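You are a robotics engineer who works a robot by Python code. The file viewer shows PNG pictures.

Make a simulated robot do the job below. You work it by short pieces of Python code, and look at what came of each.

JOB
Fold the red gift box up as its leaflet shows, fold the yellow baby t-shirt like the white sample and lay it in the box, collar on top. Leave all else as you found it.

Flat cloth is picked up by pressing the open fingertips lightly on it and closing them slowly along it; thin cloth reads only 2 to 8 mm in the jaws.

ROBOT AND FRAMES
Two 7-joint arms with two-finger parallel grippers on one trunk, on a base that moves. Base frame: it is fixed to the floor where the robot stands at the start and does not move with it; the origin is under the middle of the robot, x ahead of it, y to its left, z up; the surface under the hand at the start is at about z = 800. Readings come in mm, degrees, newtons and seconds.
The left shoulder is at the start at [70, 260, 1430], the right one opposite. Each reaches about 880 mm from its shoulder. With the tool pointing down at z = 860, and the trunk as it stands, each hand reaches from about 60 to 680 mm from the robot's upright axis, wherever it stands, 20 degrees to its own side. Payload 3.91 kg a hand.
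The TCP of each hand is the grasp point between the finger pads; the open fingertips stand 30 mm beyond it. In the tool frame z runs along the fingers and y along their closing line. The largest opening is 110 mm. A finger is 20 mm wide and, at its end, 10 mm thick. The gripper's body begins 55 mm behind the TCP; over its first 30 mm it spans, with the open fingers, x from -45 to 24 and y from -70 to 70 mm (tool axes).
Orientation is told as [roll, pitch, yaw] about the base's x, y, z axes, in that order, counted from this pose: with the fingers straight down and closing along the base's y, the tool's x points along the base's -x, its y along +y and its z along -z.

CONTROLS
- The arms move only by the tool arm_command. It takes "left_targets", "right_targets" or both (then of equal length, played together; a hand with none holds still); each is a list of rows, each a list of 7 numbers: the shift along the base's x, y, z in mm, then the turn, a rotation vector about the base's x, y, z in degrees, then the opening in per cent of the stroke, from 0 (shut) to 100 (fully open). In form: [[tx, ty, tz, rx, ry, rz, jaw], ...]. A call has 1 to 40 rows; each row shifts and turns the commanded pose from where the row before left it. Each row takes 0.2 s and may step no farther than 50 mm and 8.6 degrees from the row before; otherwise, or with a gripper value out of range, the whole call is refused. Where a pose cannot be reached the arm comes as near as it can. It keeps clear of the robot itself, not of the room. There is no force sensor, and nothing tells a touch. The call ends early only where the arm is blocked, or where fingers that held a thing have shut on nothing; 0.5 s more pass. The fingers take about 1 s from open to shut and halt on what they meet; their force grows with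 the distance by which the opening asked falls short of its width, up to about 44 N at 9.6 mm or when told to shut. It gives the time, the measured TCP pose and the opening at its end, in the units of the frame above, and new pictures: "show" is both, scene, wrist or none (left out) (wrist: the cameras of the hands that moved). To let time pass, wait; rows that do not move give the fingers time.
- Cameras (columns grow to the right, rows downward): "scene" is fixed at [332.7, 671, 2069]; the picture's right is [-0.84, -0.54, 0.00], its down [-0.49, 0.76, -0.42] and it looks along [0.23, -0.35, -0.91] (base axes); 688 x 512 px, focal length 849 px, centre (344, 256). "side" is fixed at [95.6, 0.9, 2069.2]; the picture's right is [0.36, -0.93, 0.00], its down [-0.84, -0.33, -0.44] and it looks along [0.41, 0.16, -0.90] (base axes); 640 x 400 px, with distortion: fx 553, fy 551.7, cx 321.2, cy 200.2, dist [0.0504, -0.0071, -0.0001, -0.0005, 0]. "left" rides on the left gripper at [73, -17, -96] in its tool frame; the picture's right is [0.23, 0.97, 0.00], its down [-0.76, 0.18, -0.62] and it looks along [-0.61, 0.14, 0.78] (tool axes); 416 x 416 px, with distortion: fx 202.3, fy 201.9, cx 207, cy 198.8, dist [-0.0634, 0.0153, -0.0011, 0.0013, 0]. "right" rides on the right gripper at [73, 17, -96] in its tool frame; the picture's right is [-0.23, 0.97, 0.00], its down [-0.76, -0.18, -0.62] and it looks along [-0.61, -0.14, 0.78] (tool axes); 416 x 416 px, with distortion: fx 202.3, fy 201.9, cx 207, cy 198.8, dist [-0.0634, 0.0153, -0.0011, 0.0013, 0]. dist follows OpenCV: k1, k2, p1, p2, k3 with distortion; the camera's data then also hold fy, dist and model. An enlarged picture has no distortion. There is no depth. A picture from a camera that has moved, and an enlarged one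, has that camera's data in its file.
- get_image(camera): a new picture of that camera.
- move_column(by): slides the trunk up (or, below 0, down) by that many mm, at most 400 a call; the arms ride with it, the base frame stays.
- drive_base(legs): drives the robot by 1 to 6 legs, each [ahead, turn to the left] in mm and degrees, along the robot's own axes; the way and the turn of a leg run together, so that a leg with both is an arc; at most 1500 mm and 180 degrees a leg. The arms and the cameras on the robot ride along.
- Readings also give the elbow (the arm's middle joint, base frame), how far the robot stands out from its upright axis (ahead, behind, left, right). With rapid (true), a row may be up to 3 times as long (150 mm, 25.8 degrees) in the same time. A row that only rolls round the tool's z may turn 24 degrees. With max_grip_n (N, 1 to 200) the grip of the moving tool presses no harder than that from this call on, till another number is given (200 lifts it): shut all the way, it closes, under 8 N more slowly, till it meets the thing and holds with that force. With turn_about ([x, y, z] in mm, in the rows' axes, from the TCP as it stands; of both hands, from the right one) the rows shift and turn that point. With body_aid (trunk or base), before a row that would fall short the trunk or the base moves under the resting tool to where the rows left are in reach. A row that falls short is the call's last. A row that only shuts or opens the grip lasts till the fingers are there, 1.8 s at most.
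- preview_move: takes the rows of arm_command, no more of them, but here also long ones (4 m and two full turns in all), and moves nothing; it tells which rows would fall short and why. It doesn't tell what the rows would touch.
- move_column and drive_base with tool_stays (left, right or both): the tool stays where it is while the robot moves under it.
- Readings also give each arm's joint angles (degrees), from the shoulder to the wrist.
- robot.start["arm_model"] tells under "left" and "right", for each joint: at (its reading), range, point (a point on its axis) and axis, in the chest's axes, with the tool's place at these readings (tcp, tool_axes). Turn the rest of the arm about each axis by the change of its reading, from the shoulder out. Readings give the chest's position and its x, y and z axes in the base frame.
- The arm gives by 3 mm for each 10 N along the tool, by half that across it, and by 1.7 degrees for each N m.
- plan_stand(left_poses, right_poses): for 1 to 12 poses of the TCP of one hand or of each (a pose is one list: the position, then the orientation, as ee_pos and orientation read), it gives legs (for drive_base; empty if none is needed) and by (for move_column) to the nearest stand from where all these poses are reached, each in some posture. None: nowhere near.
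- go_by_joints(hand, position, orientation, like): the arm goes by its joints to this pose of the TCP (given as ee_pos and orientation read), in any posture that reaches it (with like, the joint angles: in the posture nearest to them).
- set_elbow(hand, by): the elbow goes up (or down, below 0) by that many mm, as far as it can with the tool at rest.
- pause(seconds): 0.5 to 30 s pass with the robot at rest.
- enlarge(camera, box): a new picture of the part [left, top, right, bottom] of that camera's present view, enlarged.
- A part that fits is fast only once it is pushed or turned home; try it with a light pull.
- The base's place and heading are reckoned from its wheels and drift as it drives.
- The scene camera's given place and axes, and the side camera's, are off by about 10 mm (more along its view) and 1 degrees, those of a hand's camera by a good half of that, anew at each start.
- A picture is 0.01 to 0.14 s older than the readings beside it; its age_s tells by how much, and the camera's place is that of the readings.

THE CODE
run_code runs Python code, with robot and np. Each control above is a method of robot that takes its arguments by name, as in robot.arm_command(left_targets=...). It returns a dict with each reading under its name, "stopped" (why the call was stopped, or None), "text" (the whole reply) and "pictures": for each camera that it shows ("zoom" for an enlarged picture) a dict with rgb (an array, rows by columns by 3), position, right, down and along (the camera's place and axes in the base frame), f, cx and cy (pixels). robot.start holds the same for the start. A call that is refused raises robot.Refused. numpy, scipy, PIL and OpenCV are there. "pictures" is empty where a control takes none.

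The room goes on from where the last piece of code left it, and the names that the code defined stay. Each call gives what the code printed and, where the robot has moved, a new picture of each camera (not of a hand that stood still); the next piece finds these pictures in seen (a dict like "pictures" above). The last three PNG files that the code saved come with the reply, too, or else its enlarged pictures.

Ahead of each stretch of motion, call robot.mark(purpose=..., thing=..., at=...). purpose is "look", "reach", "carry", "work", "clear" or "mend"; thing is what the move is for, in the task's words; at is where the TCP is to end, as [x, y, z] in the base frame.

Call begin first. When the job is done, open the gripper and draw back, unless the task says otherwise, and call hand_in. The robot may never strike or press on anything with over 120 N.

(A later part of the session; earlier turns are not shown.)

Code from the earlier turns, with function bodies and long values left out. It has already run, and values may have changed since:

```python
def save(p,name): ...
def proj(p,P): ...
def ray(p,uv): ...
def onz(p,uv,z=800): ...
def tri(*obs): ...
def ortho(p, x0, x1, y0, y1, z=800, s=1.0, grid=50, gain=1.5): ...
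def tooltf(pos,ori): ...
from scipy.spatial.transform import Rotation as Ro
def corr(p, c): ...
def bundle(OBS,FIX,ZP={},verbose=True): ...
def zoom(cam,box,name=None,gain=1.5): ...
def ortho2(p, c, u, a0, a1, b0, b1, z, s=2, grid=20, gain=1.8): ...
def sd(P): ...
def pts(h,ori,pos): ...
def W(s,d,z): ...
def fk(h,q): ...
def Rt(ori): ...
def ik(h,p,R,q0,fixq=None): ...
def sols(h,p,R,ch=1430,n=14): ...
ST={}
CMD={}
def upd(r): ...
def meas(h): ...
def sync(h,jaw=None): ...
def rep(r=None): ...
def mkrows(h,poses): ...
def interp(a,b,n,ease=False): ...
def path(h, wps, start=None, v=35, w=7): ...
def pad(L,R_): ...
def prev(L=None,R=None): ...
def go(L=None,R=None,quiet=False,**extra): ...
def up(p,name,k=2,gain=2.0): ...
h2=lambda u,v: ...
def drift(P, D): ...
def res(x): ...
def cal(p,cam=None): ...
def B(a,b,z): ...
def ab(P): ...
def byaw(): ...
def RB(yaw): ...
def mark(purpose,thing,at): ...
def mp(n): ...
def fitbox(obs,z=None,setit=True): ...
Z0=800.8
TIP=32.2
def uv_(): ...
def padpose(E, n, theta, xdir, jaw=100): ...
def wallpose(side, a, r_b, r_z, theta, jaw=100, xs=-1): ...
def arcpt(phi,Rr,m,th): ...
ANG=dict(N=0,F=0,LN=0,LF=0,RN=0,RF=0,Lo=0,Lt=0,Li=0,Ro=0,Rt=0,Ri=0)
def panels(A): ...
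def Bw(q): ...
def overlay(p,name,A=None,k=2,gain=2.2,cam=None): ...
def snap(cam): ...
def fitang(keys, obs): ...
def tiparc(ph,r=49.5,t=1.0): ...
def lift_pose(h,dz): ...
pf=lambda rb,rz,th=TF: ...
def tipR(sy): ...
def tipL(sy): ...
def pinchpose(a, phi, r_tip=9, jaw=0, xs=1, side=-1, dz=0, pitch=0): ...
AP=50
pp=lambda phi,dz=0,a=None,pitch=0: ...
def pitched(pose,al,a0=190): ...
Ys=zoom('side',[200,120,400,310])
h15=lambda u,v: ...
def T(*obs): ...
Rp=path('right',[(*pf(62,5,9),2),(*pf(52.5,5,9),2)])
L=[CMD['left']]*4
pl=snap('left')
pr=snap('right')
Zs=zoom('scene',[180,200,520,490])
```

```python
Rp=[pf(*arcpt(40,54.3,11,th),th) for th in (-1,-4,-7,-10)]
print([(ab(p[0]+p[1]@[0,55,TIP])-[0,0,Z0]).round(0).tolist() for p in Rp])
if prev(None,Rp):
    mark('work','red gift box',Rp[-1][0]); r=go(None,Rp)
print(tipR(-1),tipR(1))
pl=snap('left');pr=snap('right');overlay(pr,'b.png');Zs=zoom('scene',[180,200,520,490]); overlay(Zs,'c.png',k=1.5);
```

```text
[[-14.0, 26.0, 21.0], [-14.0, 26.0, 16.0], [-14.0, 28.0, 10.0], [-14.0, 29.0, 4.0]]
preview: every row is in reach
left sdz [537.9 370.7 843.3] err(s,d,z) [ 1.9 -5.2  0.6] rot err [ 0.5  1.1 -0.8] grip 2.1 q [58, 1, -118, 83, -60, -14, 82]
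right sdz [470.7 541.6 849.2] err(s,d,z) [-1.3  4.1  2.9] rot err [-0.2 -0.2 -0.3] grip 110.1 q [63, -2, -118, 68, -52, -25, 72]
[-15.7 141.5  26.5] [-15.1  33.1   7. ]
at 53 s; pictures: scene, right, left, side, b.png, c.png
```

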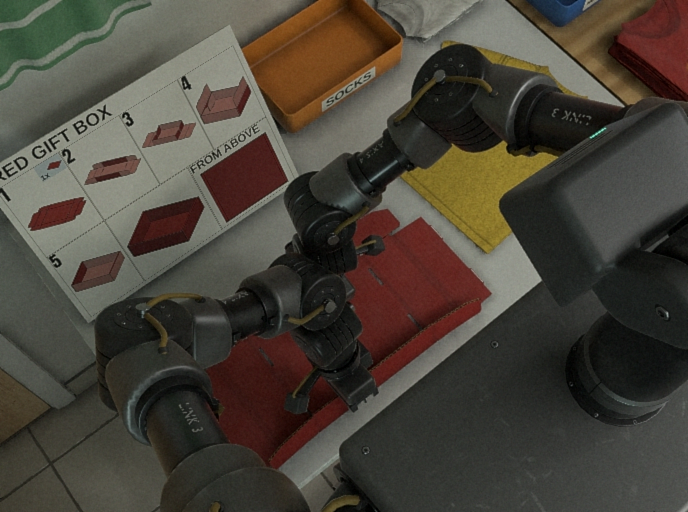

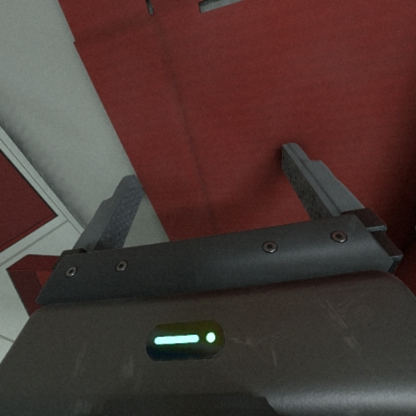

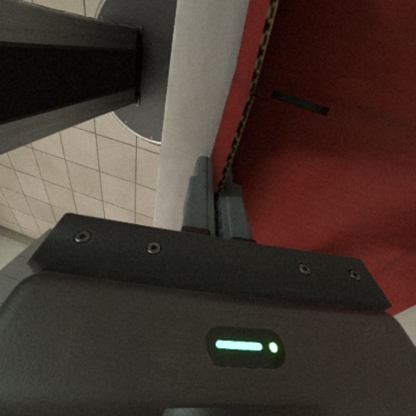

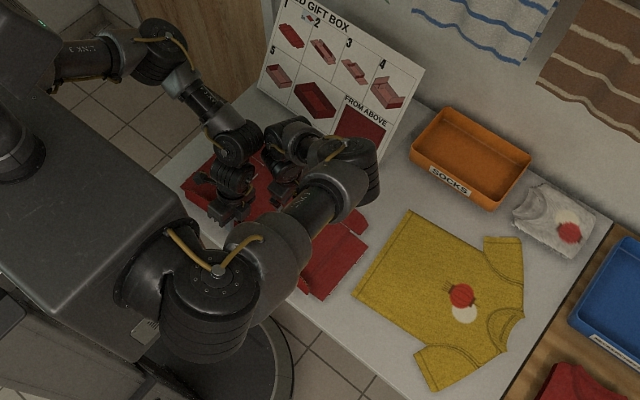

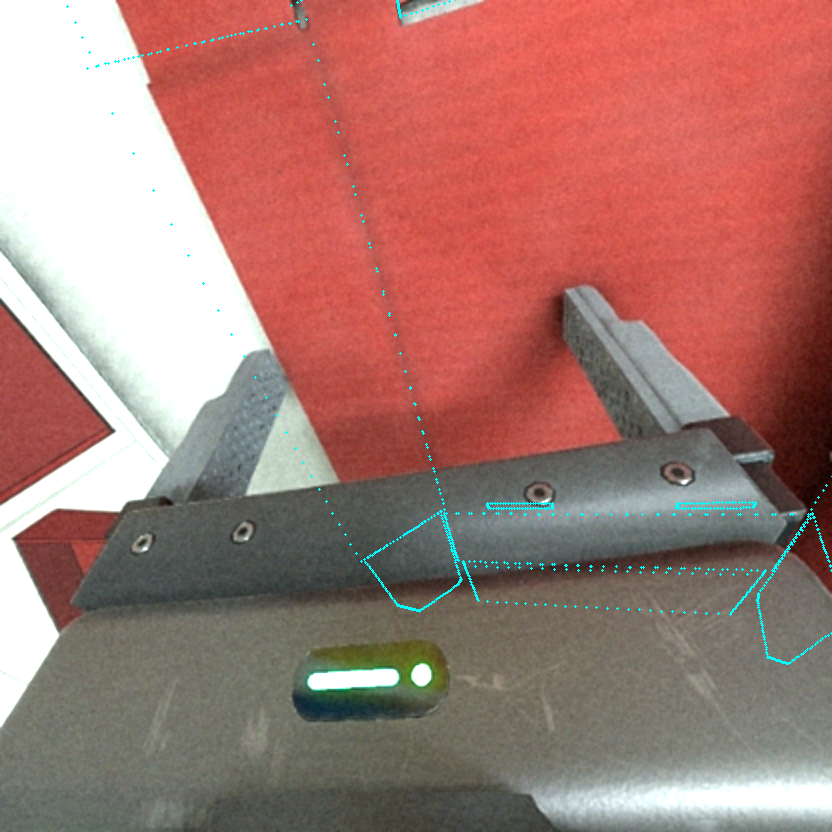

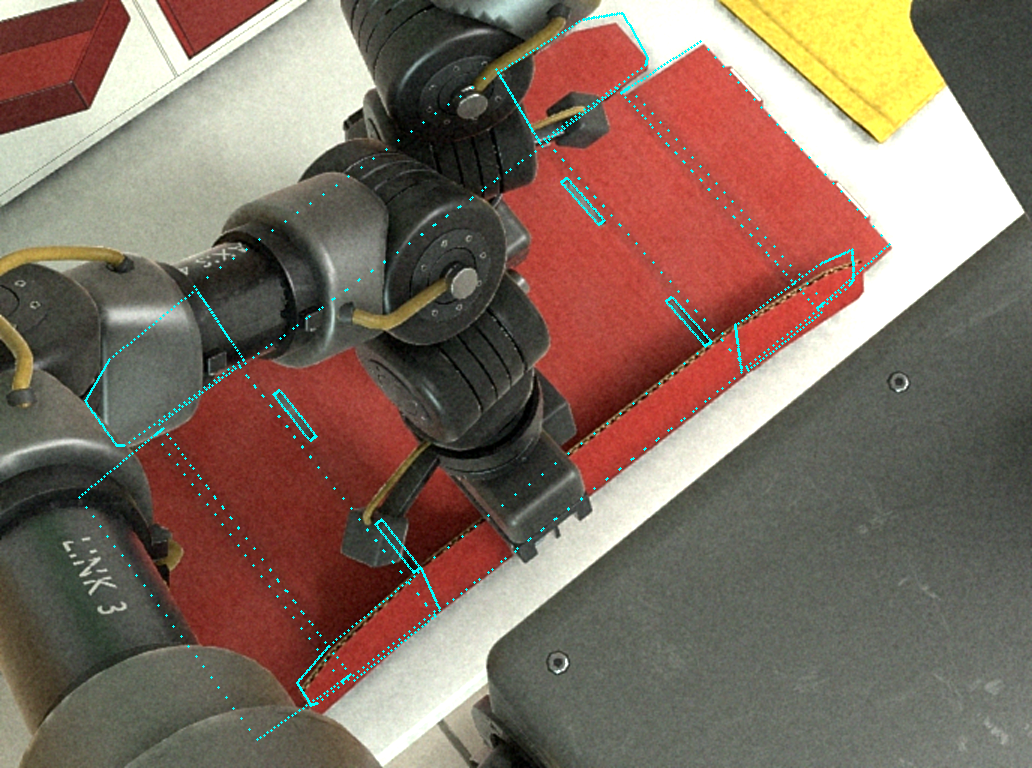

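```python
print(r['text'])
def armpts(h,q=None):
    q=ST[h+'_joint angles'] if q is None else q
    p,R,P=fk(h,q); A=np.array(ST['chest axes']).T; c=np.array(ST['chest position'])
    return (np.vstack([P,p])@A.T)+c
for h in('left','right'): print(h,[(ab(x)-[0,0,Z0]).round(0).tolist() for x in armpts(h)[3:]])
q=zoom('scene',[260,180,400,360],'a.png',3.0); q=zoom('side',[190,110,330,230],'b.png',3.0)
```

```text
t: 52.5
left_ee_pos: [520.5, 394.7, 843.3]
left_orientation: [-14.2, 0.1, -109.1]
left_grip_width: 2.1
left_joint angles: [58.5, 0.9, -118.4, 83.2, -60.1, -14.1, 81.7]
left_elbow: [664.0, 558.0, 1220.0]
right_ee_pos: [661.8, 277.4, 849.2]
right_orientation: [-10.2, 0.1, 71.4]
right_grip_width: 110.1
right_joint angles: [63.0, -1.6, -118.2, 68.5, -52.1, -25.4, 71.8]
right_elbow: [538.0, 114.0, 1246.0]
right joints allow a turn about the tool's z of: [240.0, -10.0]
trunk travel left (down, up): [-940.0, 0.0]
robot x, y, heading: [227.8, 446.8, -17.8]
stands out: [540.0, 280.0, 330.0, 330.0]
chest position: [224.6, 447.4, 1430.3]
chest axes: [[0.9527, -0.3039, 0.0002], [0.3039, 0.9527, 0.0], [-0.0002, 0.0001, 1.0]]
left [[252.0, -4.0, 419.0], [53.0, -6.0, 295.0], [51.0, -43.0, 227.0], [51.0, -56.0, 173.0], [52.0, -89.0, 42.0]]
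right [[-210.0, 15.0, 445.0], [-26.0, 66.0, 310.0], [-15.0, 47.0, 235.0], [-15.0, 57.0, 181.0], [-15.0, 81.0, 48.0]]
at 53 s; pictures: a.png, b.png
```

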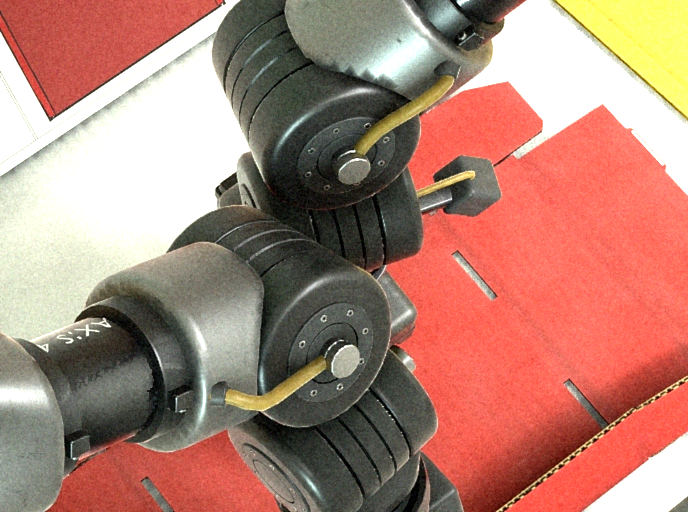

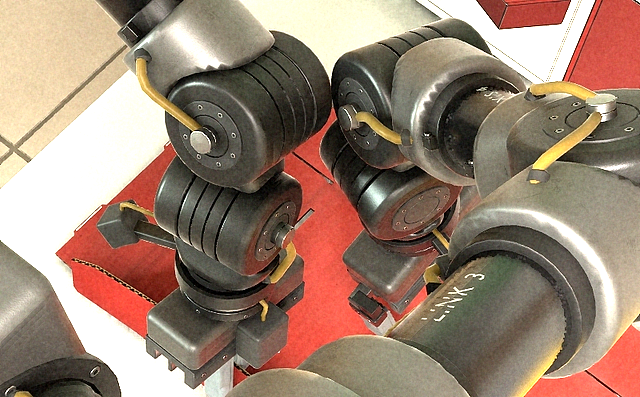

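```python
def ikw(h,pose,q0):
    A=np.array(ST['chest axes']).T; c=np.array(ST['chest position'])
    return ik(h,A.T@(pose[0]-c),A.T@pose[1],np.array(q0,float),(2,q0[2]))
def spheres(h,pose,q):
    P=armpts(h,q); p,R,j=pose
    S=[(P[4],58),(P[5],56),(P[6],45)]+[(P[3]+(P[4]-P[3])*t,48) for t in (0,.35,.7)]
    S+=[(p+R@[-10,y,-72],38) for y in(-38,0,38)]+[(p+R@[75,-17 if h=='left' else 17,-105],28)]+[(p+R@[0,s*(j*.55+6),z],13) for s in(1,-1) for z in(20,-5,-30)]
    return S
def clear(L,R):
    L=L or [CMD['left']];R=R or [CMD['right']]; L,R,n=pad(L,R); ql=ST['left_joint angles'];qr=ST['right_joint angles']; out=[]
    for a,b in zip(L,R):
        ql,_=ikw('left',a,ql);qr,_=ikw('right',b,qr)
        out.append(int(min(np.linalg.norm(p-q)-r1-r2 for p,r1 in spheres('left',a,ql) for q,r2 in spheres('right',b,qr))))
    print('gap',out,'end q',np.round(ql).astype(int),np.round(qr).astype(int)); return min(out)
clear(None,None)
def presspose(a,b,z,th=8,jaw=0):
    u,v=uv_(); q=padpose(B(a,b,Z0+z),-v,th,-u,0); q[2]=jaw; return q
Rp=path('right',[(*pf(45,30,3),2),(*presspose(-80,116,22,5,25),3),(*presspose(-80,116,4,5,0),2),(*presspose(-80,116,-7,5,0),2)])
L=path('left',[(*pp(80,-0.3),3)])
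def raised(beta,rel):
    u,v=uv_(); o=B(0,93.8,Z0-0.7); R=Ro.from_rotvec(u*np.radians(beta)).as_matrix()
    if (R@(-v))[2]<0: R=R.T
    p=pp(rel); return [o+R@(p[0]-o),R@p[1],0]
LR=[raised(b,80-b*0.2) for b in (3,9,17,26,35,44,51,56)]
clear(L,Rp); clear(LR,[Rp[-1]])
prev(pad(L,Rp)[0]+LR,Rp)
```

```text
gap [-11] end q [  59    1 -118   83  -60  -15   82] [  63   -2 -118   68  -52  -26   71]
gap [17, 46, 79, 100, 121, 121, 121, 122, 122] end q [  52    1 -118   95  -66  -50   95] [  62   -2 -118   44  -55    2   53]
gap [119, 113, 105, 94, 71, 46, 32, 27] end q [  78   -3 -118   69  -71   32   71] [  62   -2 -118   44  -55    2   53]
preview: every row is in reach
at 53 s; pictures: scene, side
```

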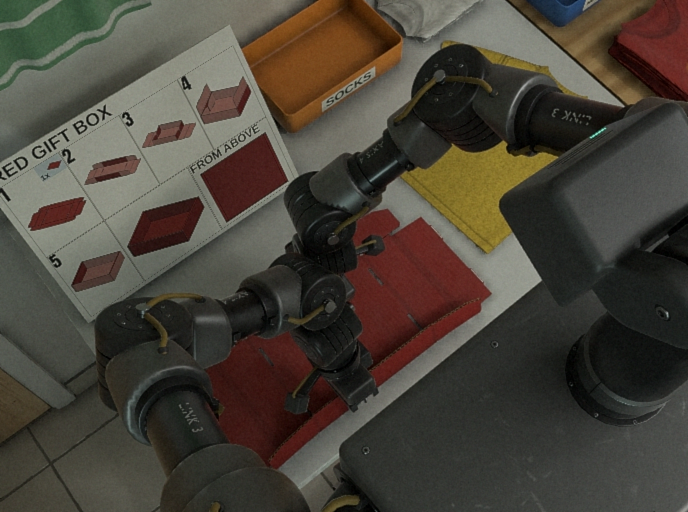

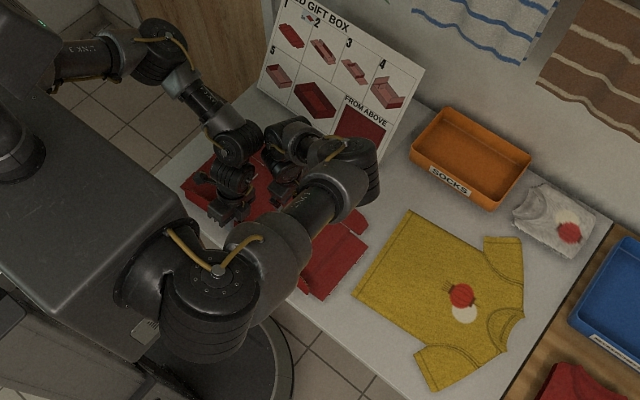

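```python
Rp=path('right',[(*pf(45,30,3),2),(*presspose(-84,111,22,5,20),3),(*presspose(-84,111,6,5,0),3),(*presspose(-84,111,-8,5,0),2)])
mark('mend','red gift box',Rp[-1][0]); r=go(L,Rp)
ANG.update(N=80,F=0);print(tipR(-1),tipR(1))
pl=snap('left');pr=snap('right');overlay(pr,'b.png');overlay(pl,'a.png');Zs=zoom('scene',[180,200,520,490]); overlay(Zs,'c.png',k=1.5);
```

```text
left sdz [536.5 357.3 844. ] err(s,d,z) [ 0.5 -0.9  0.7] rot err [-0.1 -0.4  0.3] grip 2.1 q [55, -2, -124, 95, -62, -48, 99]
right sdz [401.6 573.7 832.8] err(s,d,z) [-0.4 -0.1  7.9] rot err [ 0.  -0.2  0.2] grip 0.0 q [63, 0, -118, 49, -54, 0, 55]
[-8.44e+01  1.11e+02 -1.00e-01] [-8.44e+01  1.11e+02 -1.00e-01]
at 55 s; pictures: scene, right, left, side, b.png, a.png, c.png
```

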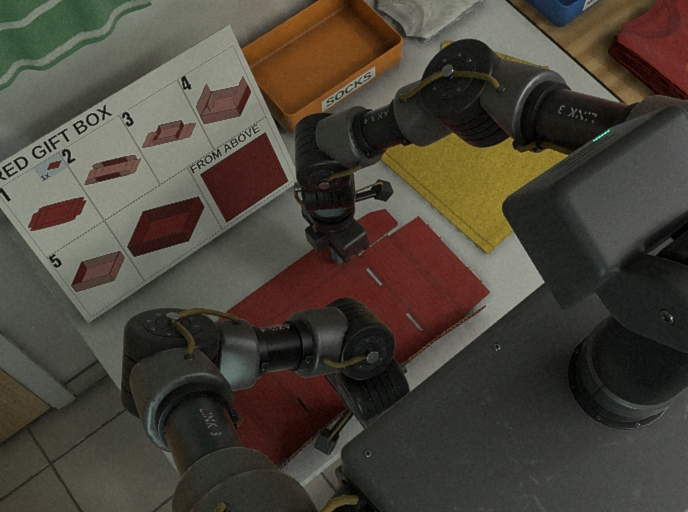

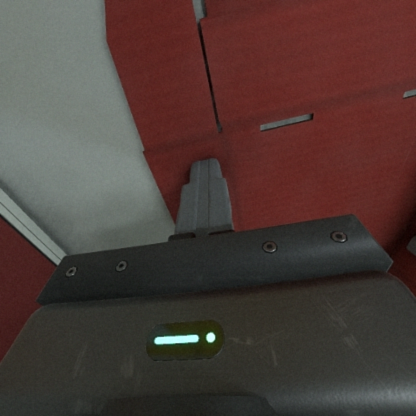

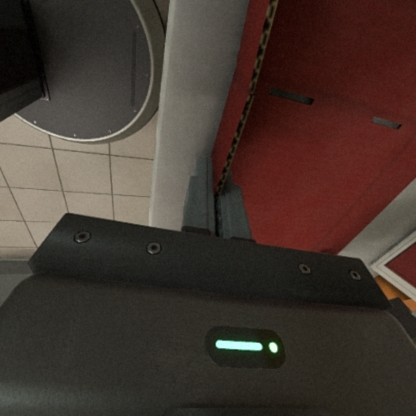

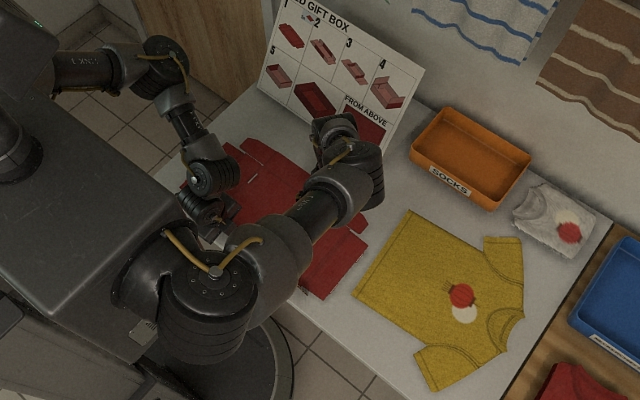

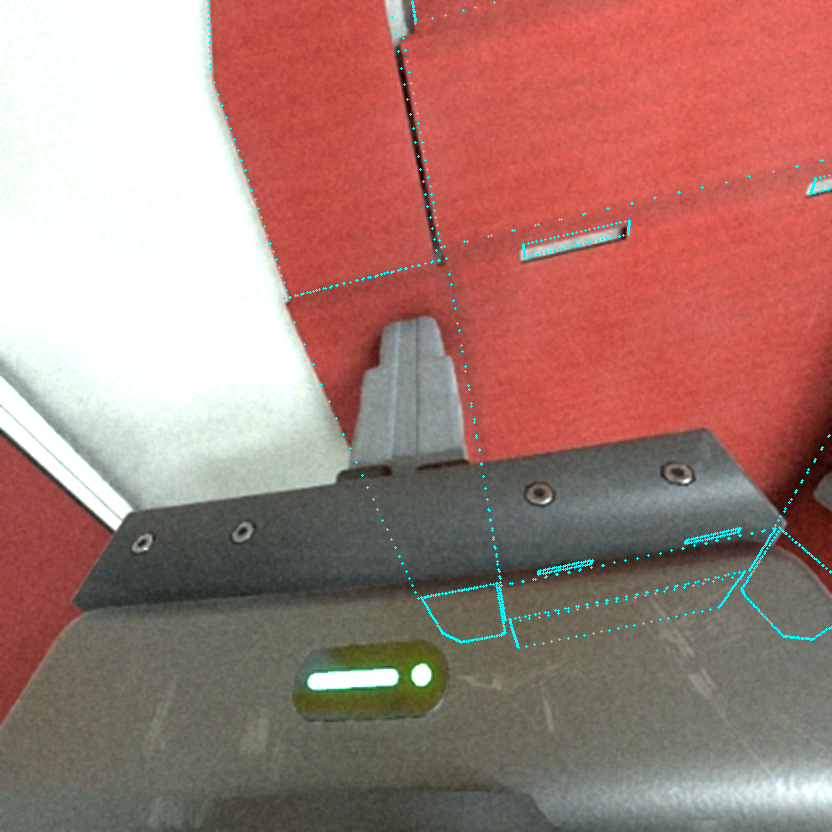

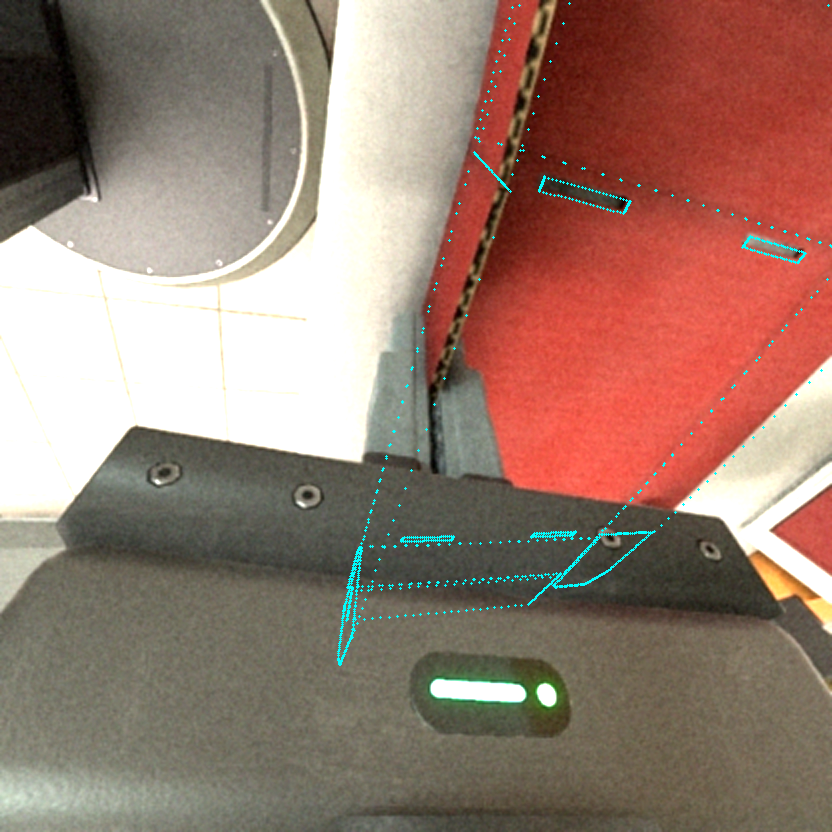

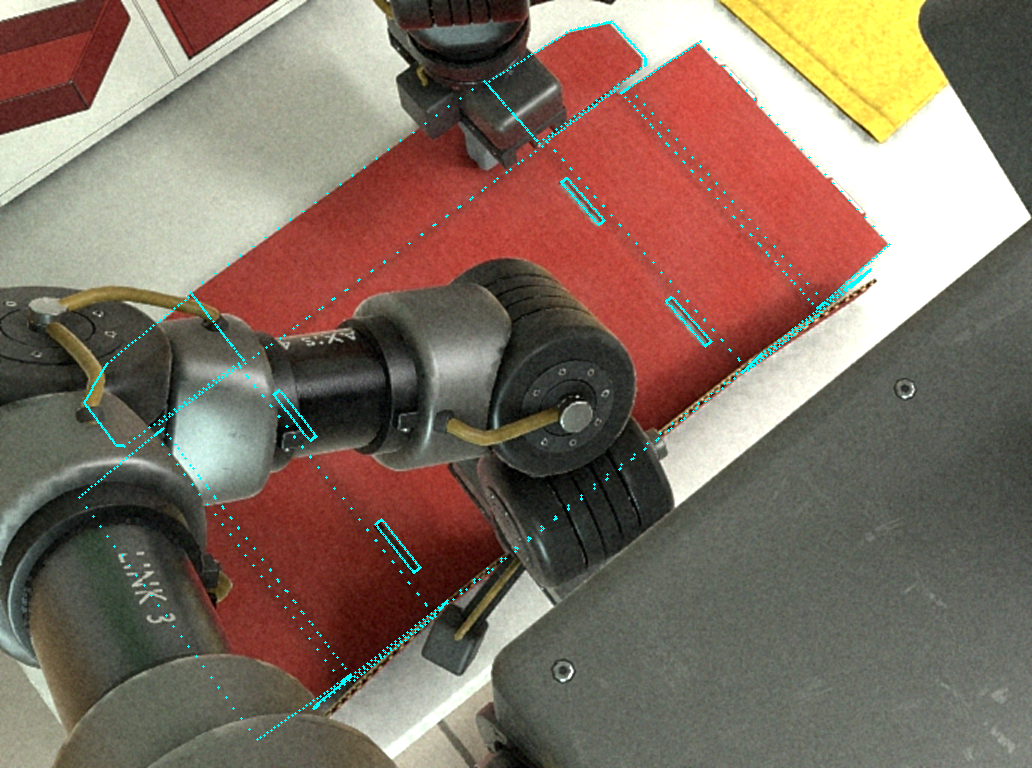

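```python
LR=[raised(b,80-b*0.27) for b in (2,7,14,22,30)]
if clear(LR,None)>25 and prev(LR):
    mark('work','red gift box',LR[-1][0]); r=go(LR,None)
pr=snap('right');overlay(pr,'b.png');Zs=zoom('scene',[180,170,520,460]); overlay(Zs,'c.png',k=1.5);
```

```text
gap [119, 114, 109, 104, 92] end q [  76   -1 -124   99  -57   -7   97] [  61   -1 -118   45  -54    1   53]
preview: every row is in reach
left sdz [537.2 398.9 937.5] err(s,d,z) [ 1.2 -1.2  0.3] rot err [-0.2 -0.2  0.1] grip 2.1 q [68, 4, -111, 98, -70, -13, 93]
right sdz [401.9 573.9 833. ] err(s,d,z) [-0.1  0.1  8.1] rot err [ 0.1 -0.1 -0. ] grip 0.0 q [63, 0, -118, 49, -54, 0, 55]
at 57 s; pictures: scene, left, side, b.png, c.png
```

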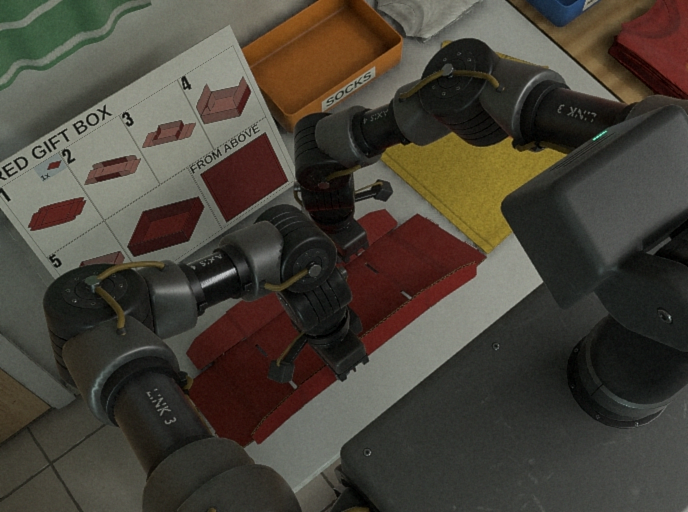

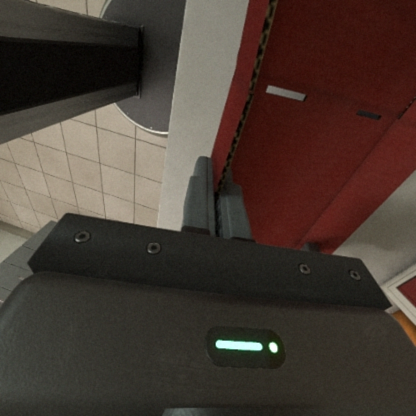

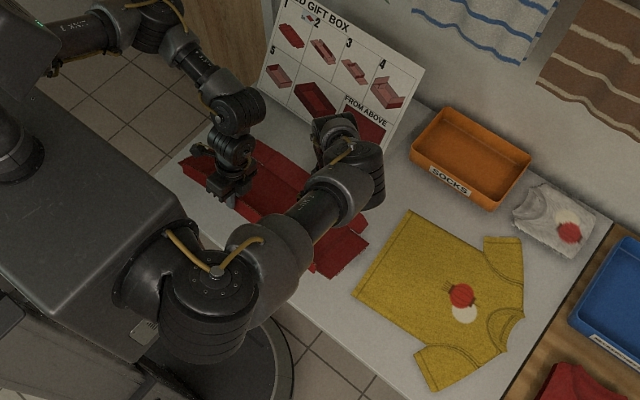

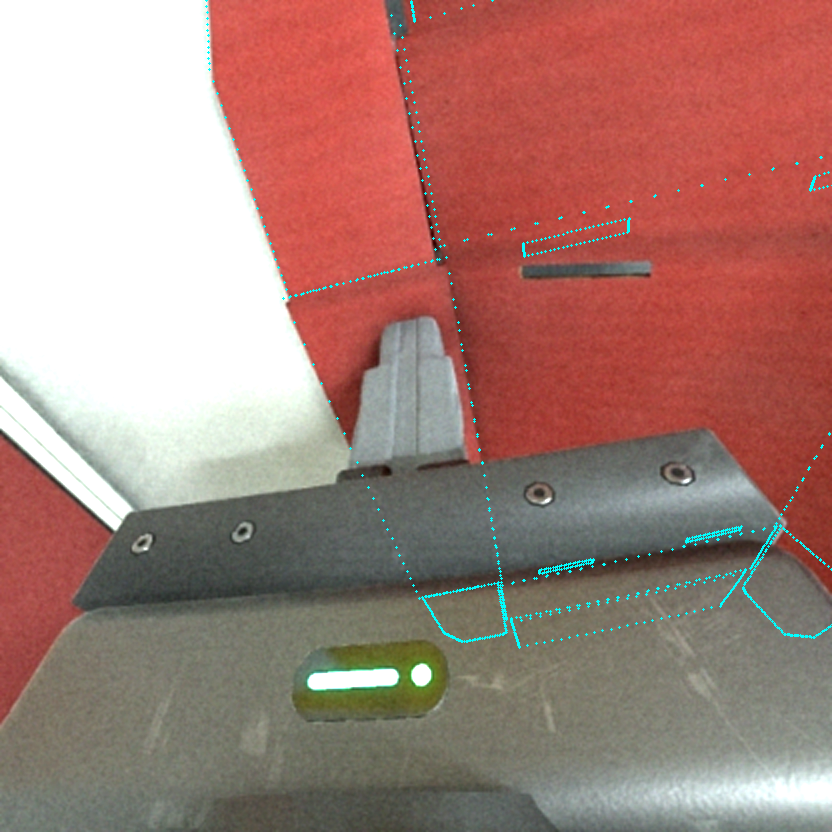

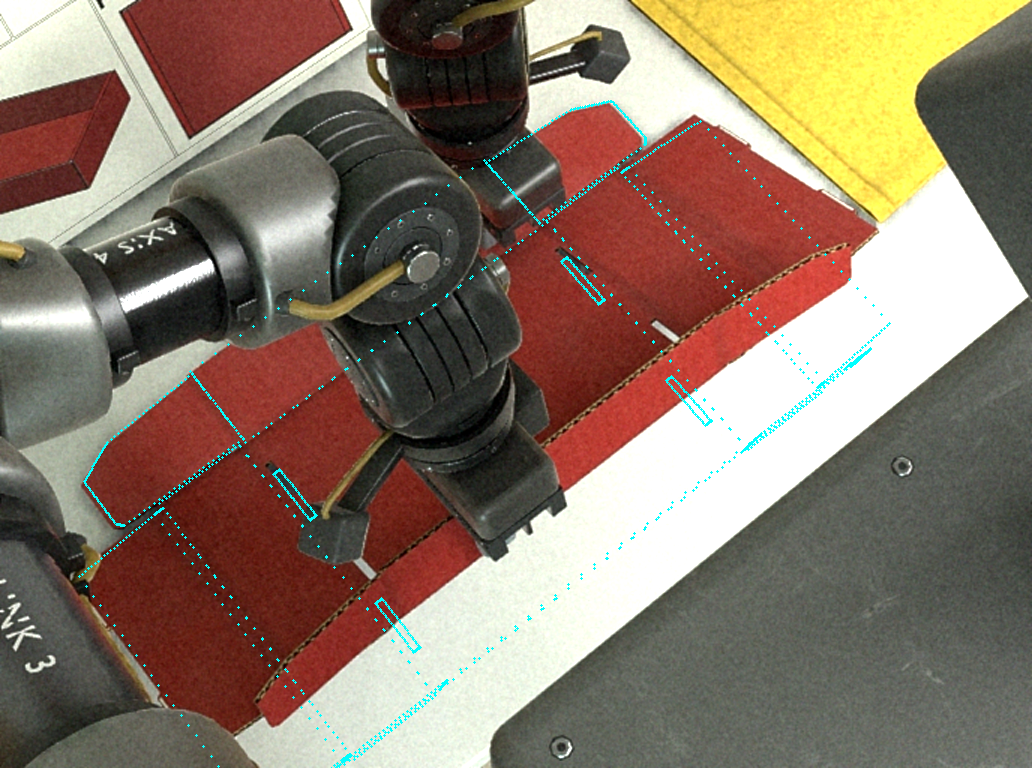

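```python
up_=[raised(b,80-b*0.27) for b in (38,46,53,58,58)]
dn=[raised(b,80-b*0.27) for b in (52,43,34,25,16,8,2)]+[pp(80,0)]
A_=-62
Rp=[CMD['right']]*7+path('right',[(*presspose(-84,113,8,5,0),1),(*presspose(-80,122,40,5,0),2),(*pf(62,45,6),3)])
L=up_+dn
g=clear(L,Rp)
if g>25 and prev(L,Rp):
    mark('work','red gift box',L[-1][0]); r=go(L,Rp)
ANG.update(N=80,F=25)
pr=snap('right');overlay(pr,'b.png');Zs=zoom('scene',[180,200,520,490]); overlay(Zs,'c.png',k=1.5);
```

```text
gap [71, 51, 40, 35, 35, 41, 58, 81, 89, 102, 106, 108, 104] end q [  48    4 -111   94  -70  -54   90] [  69    1 -118   61  -58    0   65]
preview: every row is in reach
left sdz [537.1 357.1 845.1] err(s,d,z) [ 1.1 -1.1  1.5] rot err [-0.4 -0.2  0.1] grip 2.1 q [57, -3, -127, 97, -61, -47, 101]
right sdz [423.4 563.8 884.4] err(s,d,z) [-0.6 -0.7  0.8] rot err [ 0.1 -0.1  0.1] grip 110.1 q [68, 2, -115, 62, -60, -2, 64]
at 60 s; pictures: scene, right, left, side, b.png, c.png
```

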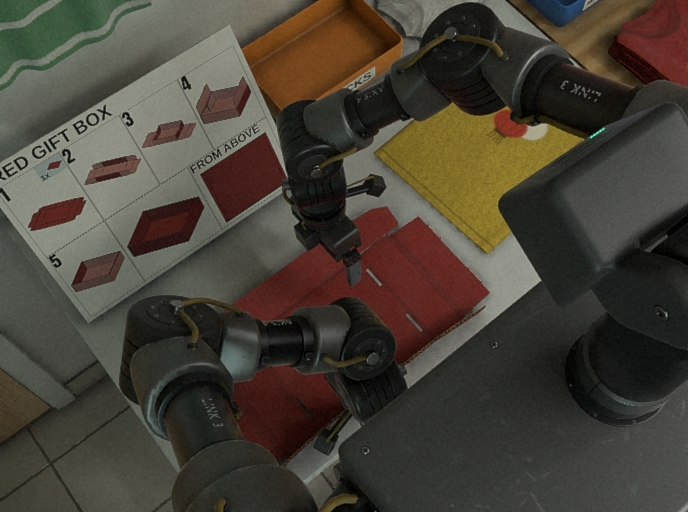

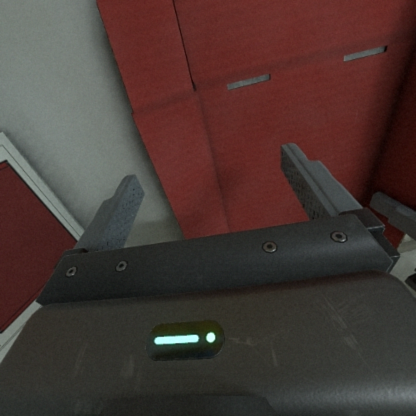

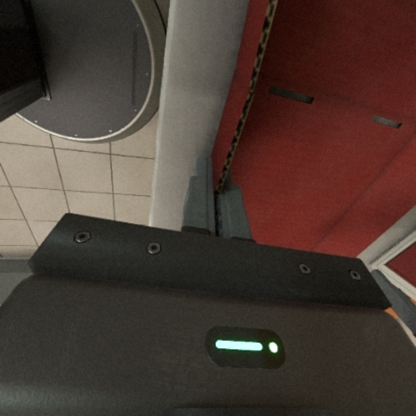

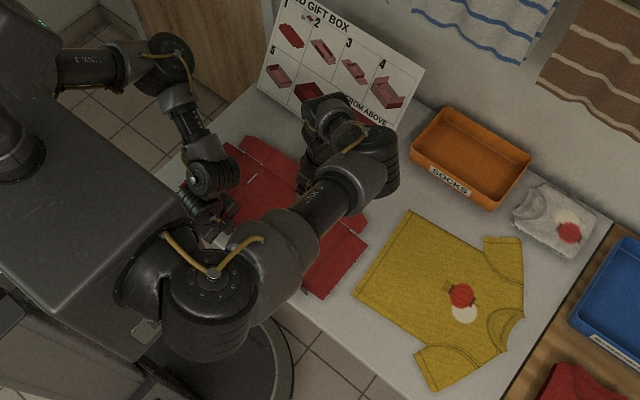

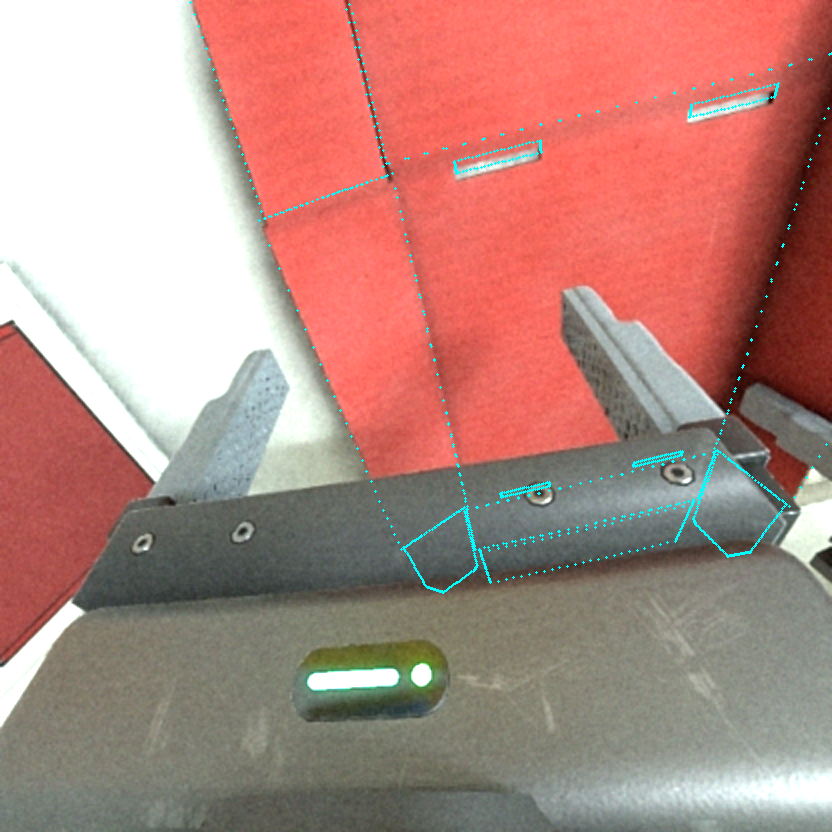

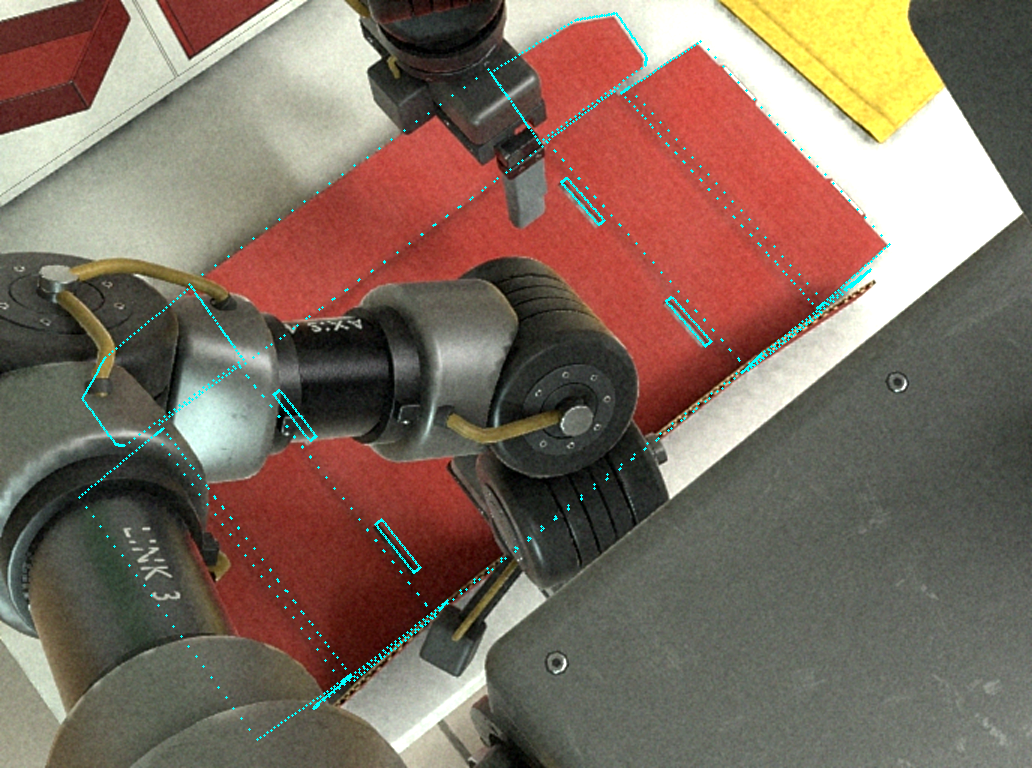

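```python
A_=-70; TF=10
L=path('left',[(None,None,35,1),(*pinchpose(AP,80,74,50),3),(B(58,-35,903),RB(-90),91,3),(B(62,-22,845),None,91,2),(B(62,-22,822),None,None,3)])
Rp=[CMD['right']]*7+path('right',[(*pf(*arcpt(24,64,10,TF),TF),5)])
Rf=[pf(*arcpt(ph,R_,10,TF),TF) for ph,R_ in ((25,57),(32,56),(42,56),(54,56),(66,56.5),(79,57))]+[pf(*tiparc(ph,47.5),TF) for ph in (93,107,121,133,143,150,150)]
Rb=[pf(*tiparc(ph,47.5),TF) for ph in (138,118,98,80,68)]
g=clear(L,Rp); g2=clear([L[-1]],Rf)
if g>15 and prev(L,Rp+Rf):
    mark('reach','red gift box',L[-1][0]); r=go(L,Rp)
pr=snap('right');overlay(pr,'b.png');pl=snap('left');overlay(pl,'a.png');
```

```text
gap [104, 104, 107, 111, 87, 65, 47, 46, 50, 53, 55, 57] end q [  62   -1 -127   80  -49  -22   81] [  65   -1 -115   50  -61    3   56]
gap [54, 54, 55, 56, 51, 45, 39, 35, 31, 29, 29, 29, 29] end q [  62   -1 -127   80  -49  -22   81] [  64    7 -115   80  -60  -11   74]
preview: every row is in reach
left sdz [548.2 438.4 832.7] err(s,d,z) [ 0.2  0.4 10.7] rot err [-0.2  0.1  0.2] grip 99.9 q [61, 2, -122, 81, -53, -24, 80]
right sdz [414.6 561.7 858.4] err(s,d,z) [-1.4 -0.2  0.9] rot err [ 0.  -0.2  0.1] grip 110.1 q [65, -1, -118, 51, -59, 5, 57]
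at 64 s; pictures: scene, right, left, side, b.png, a.png
```

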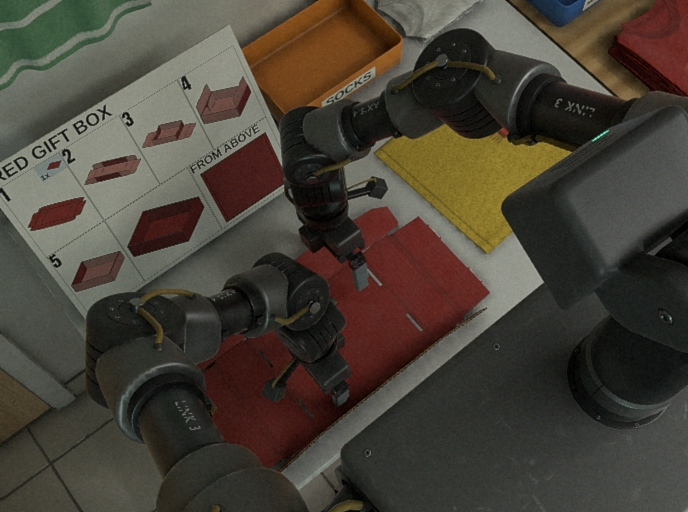

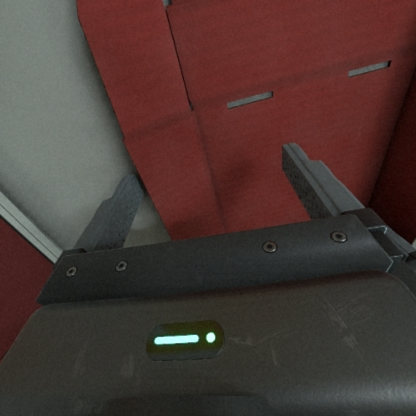

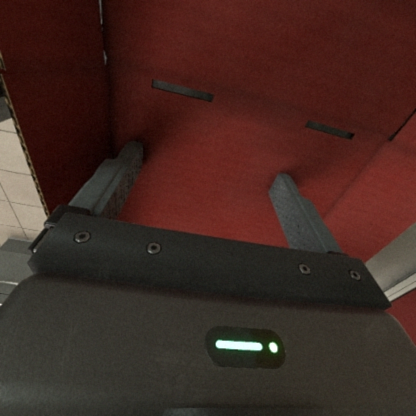

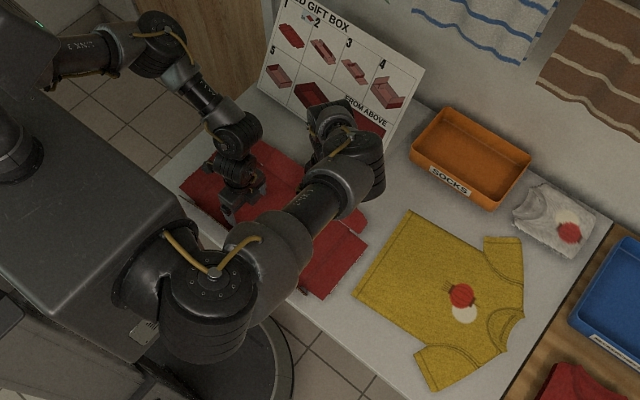

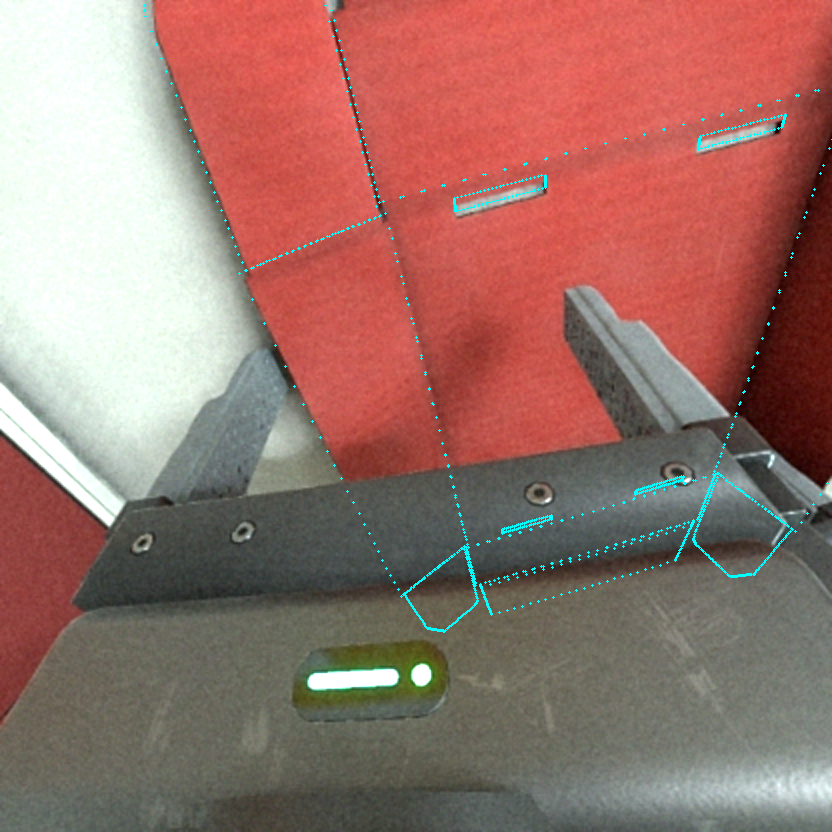

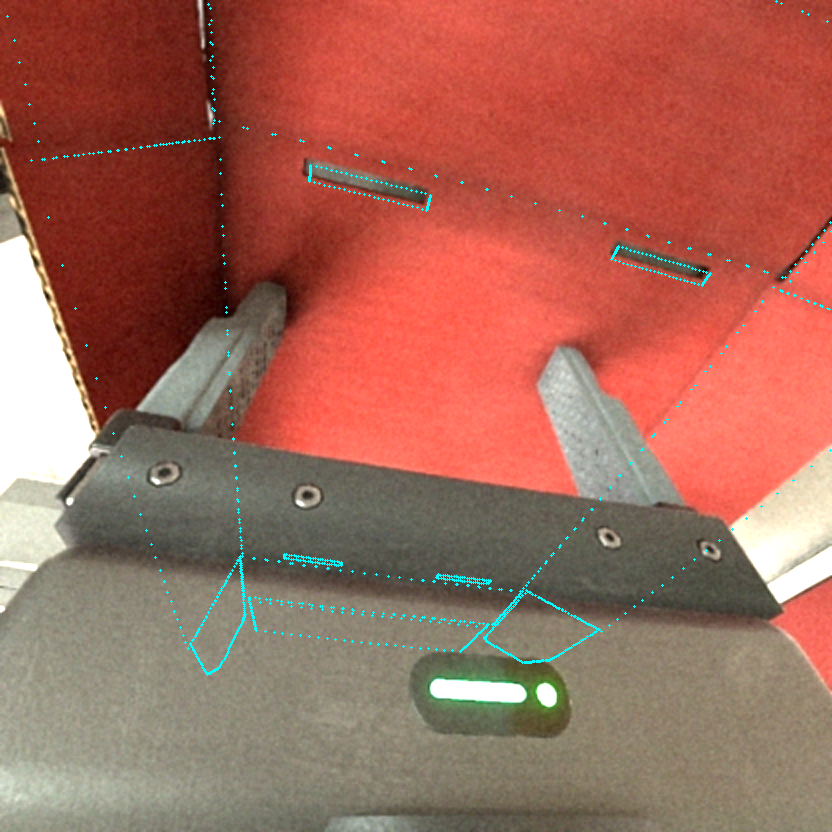

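```python
mark('work','red gift box',Rf[5][0]); r=go(None,Rf[:6])
ANG.update(N=76,F=79)
pr=snap('right');overlay(pr,'b.png');pl=snap('left');overlay(pl,'a.png');
```

```text
left sdz [548.2 438.3 832.7] err(s,d,z) [ 0.2  0.3 10.7] rot err [-0.2  0.1  0.1] grip 99.9 q [61, 2, -122, 81, -53, -24, 80]
right sdz [414.9 516.6 888.8] err(s,d,z) [-1.1  2.3  1.3] rot err [-0.2 -0.9 -0. ] grip 110.1 q [67, 6, -113, 73, -63, -6, 68]
at 66 s; pictures: scene, right, side, b.png, a.png
```

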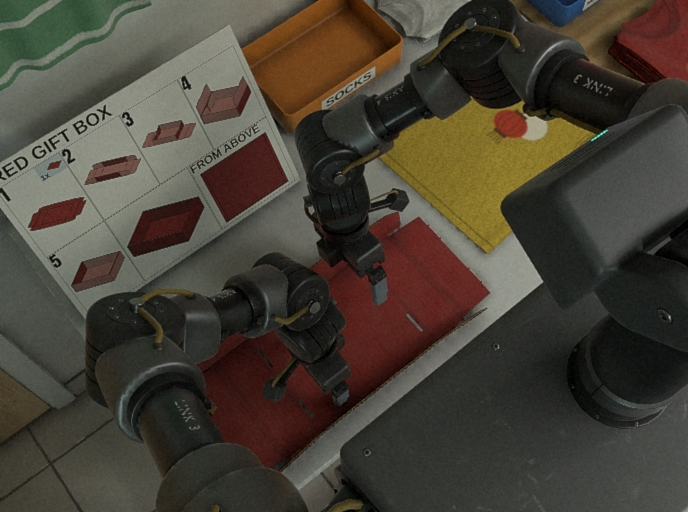

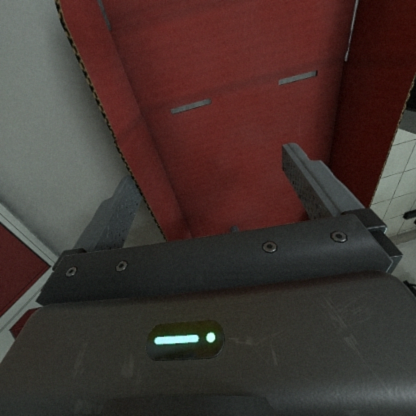

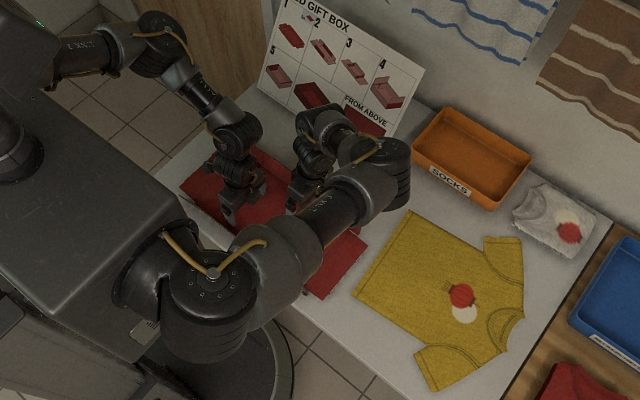

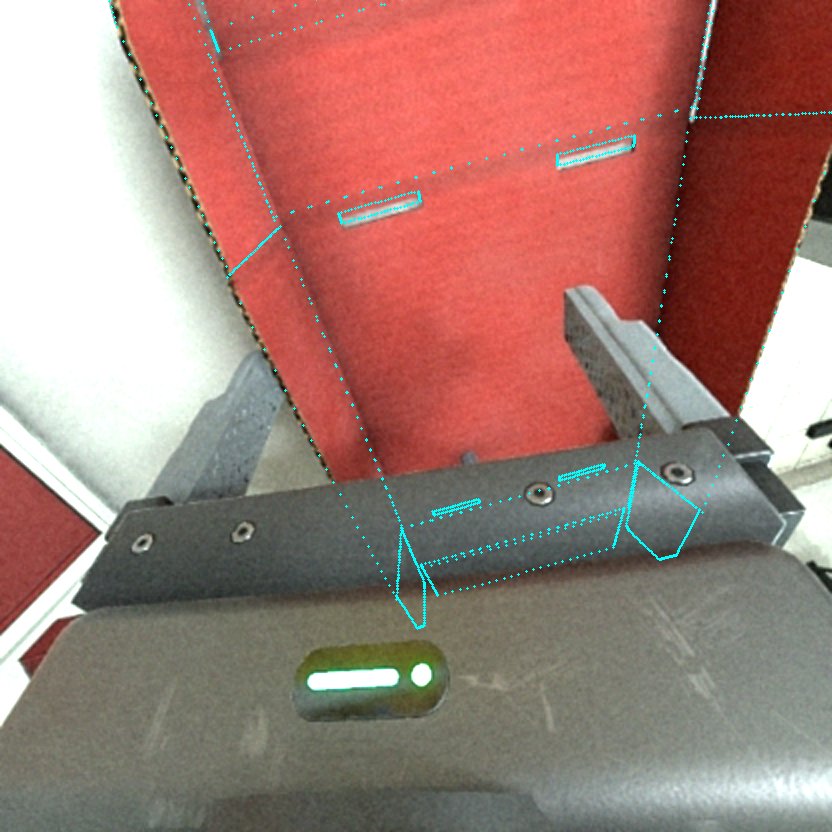

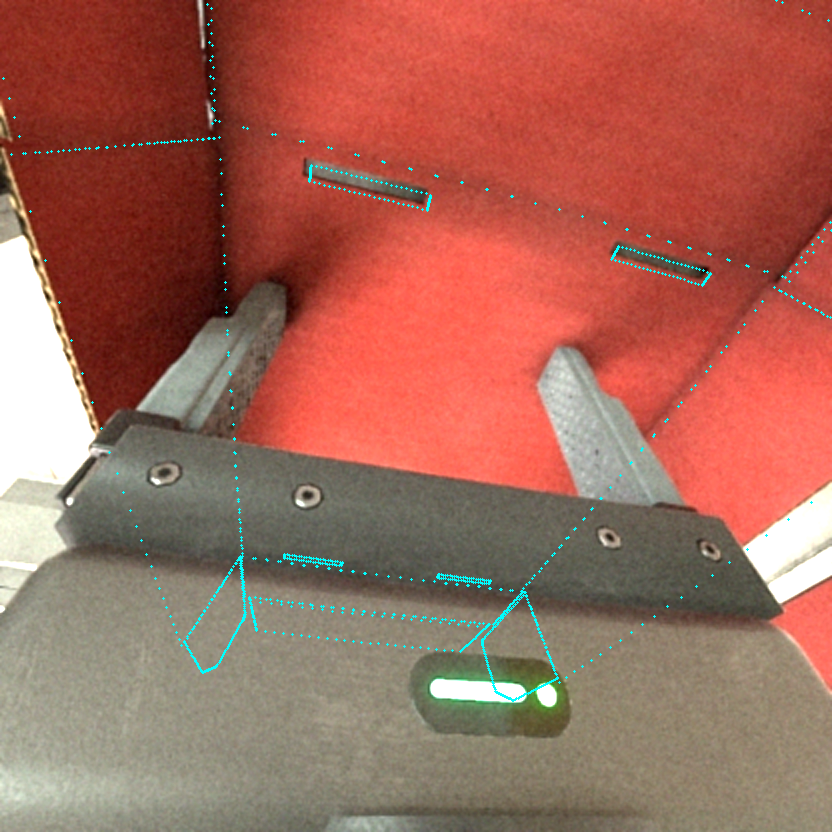

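```python
mark('work','red gift box',Rf[-1][0]); r=go(None,Rf[6:])
ANG['F']=145; pl=snap('left');overlay(pl,'a.png');
mark('clear','red gift box',Rb[-1][0]); r=go(None,Rb)
ANG.update(N=74,F=78)
pr=snap('right');overlay(pr,'b.png');Zs=zoom('scene',[180,200,520,490]); overlay(Zs,'c.png',k=1.5);
```

```text
left sdz [548.2 438.3 832.7] err(s,d,z) [ 0.2  0.3 10.7] rot err [-0.2  0.1  0.1] grip 99.9 q [61, 2, -122, 81, -53, -24, 80]
right sdz [415.3 466.9 870.9] err(s,d,z) [-0.7  2.3  4.9] rot err [-0.4 -1.6 -0.1] grip 110.1 q [64, 8, -114, 81, -61, -13, 74]
left sdz [548.2 438.3 832.7] err(s,d,z) [ 0.2  0.3 10.7] rot err [-0.2  0.1  0.1] grip 99.9 q [61, 2, -122, 81, -53, -24, 80]
right sdz [414.8 523.8 886.1] err(s,d,z) [-1.2 -0.1  1.1] rot err [ 0.2 -0.2  0.1] grip 110.1 q [67, 5, -113, 69, -63, -4, 66]
at 69 s; pictures: scene, right, side, a.png, b.png, c.png
```

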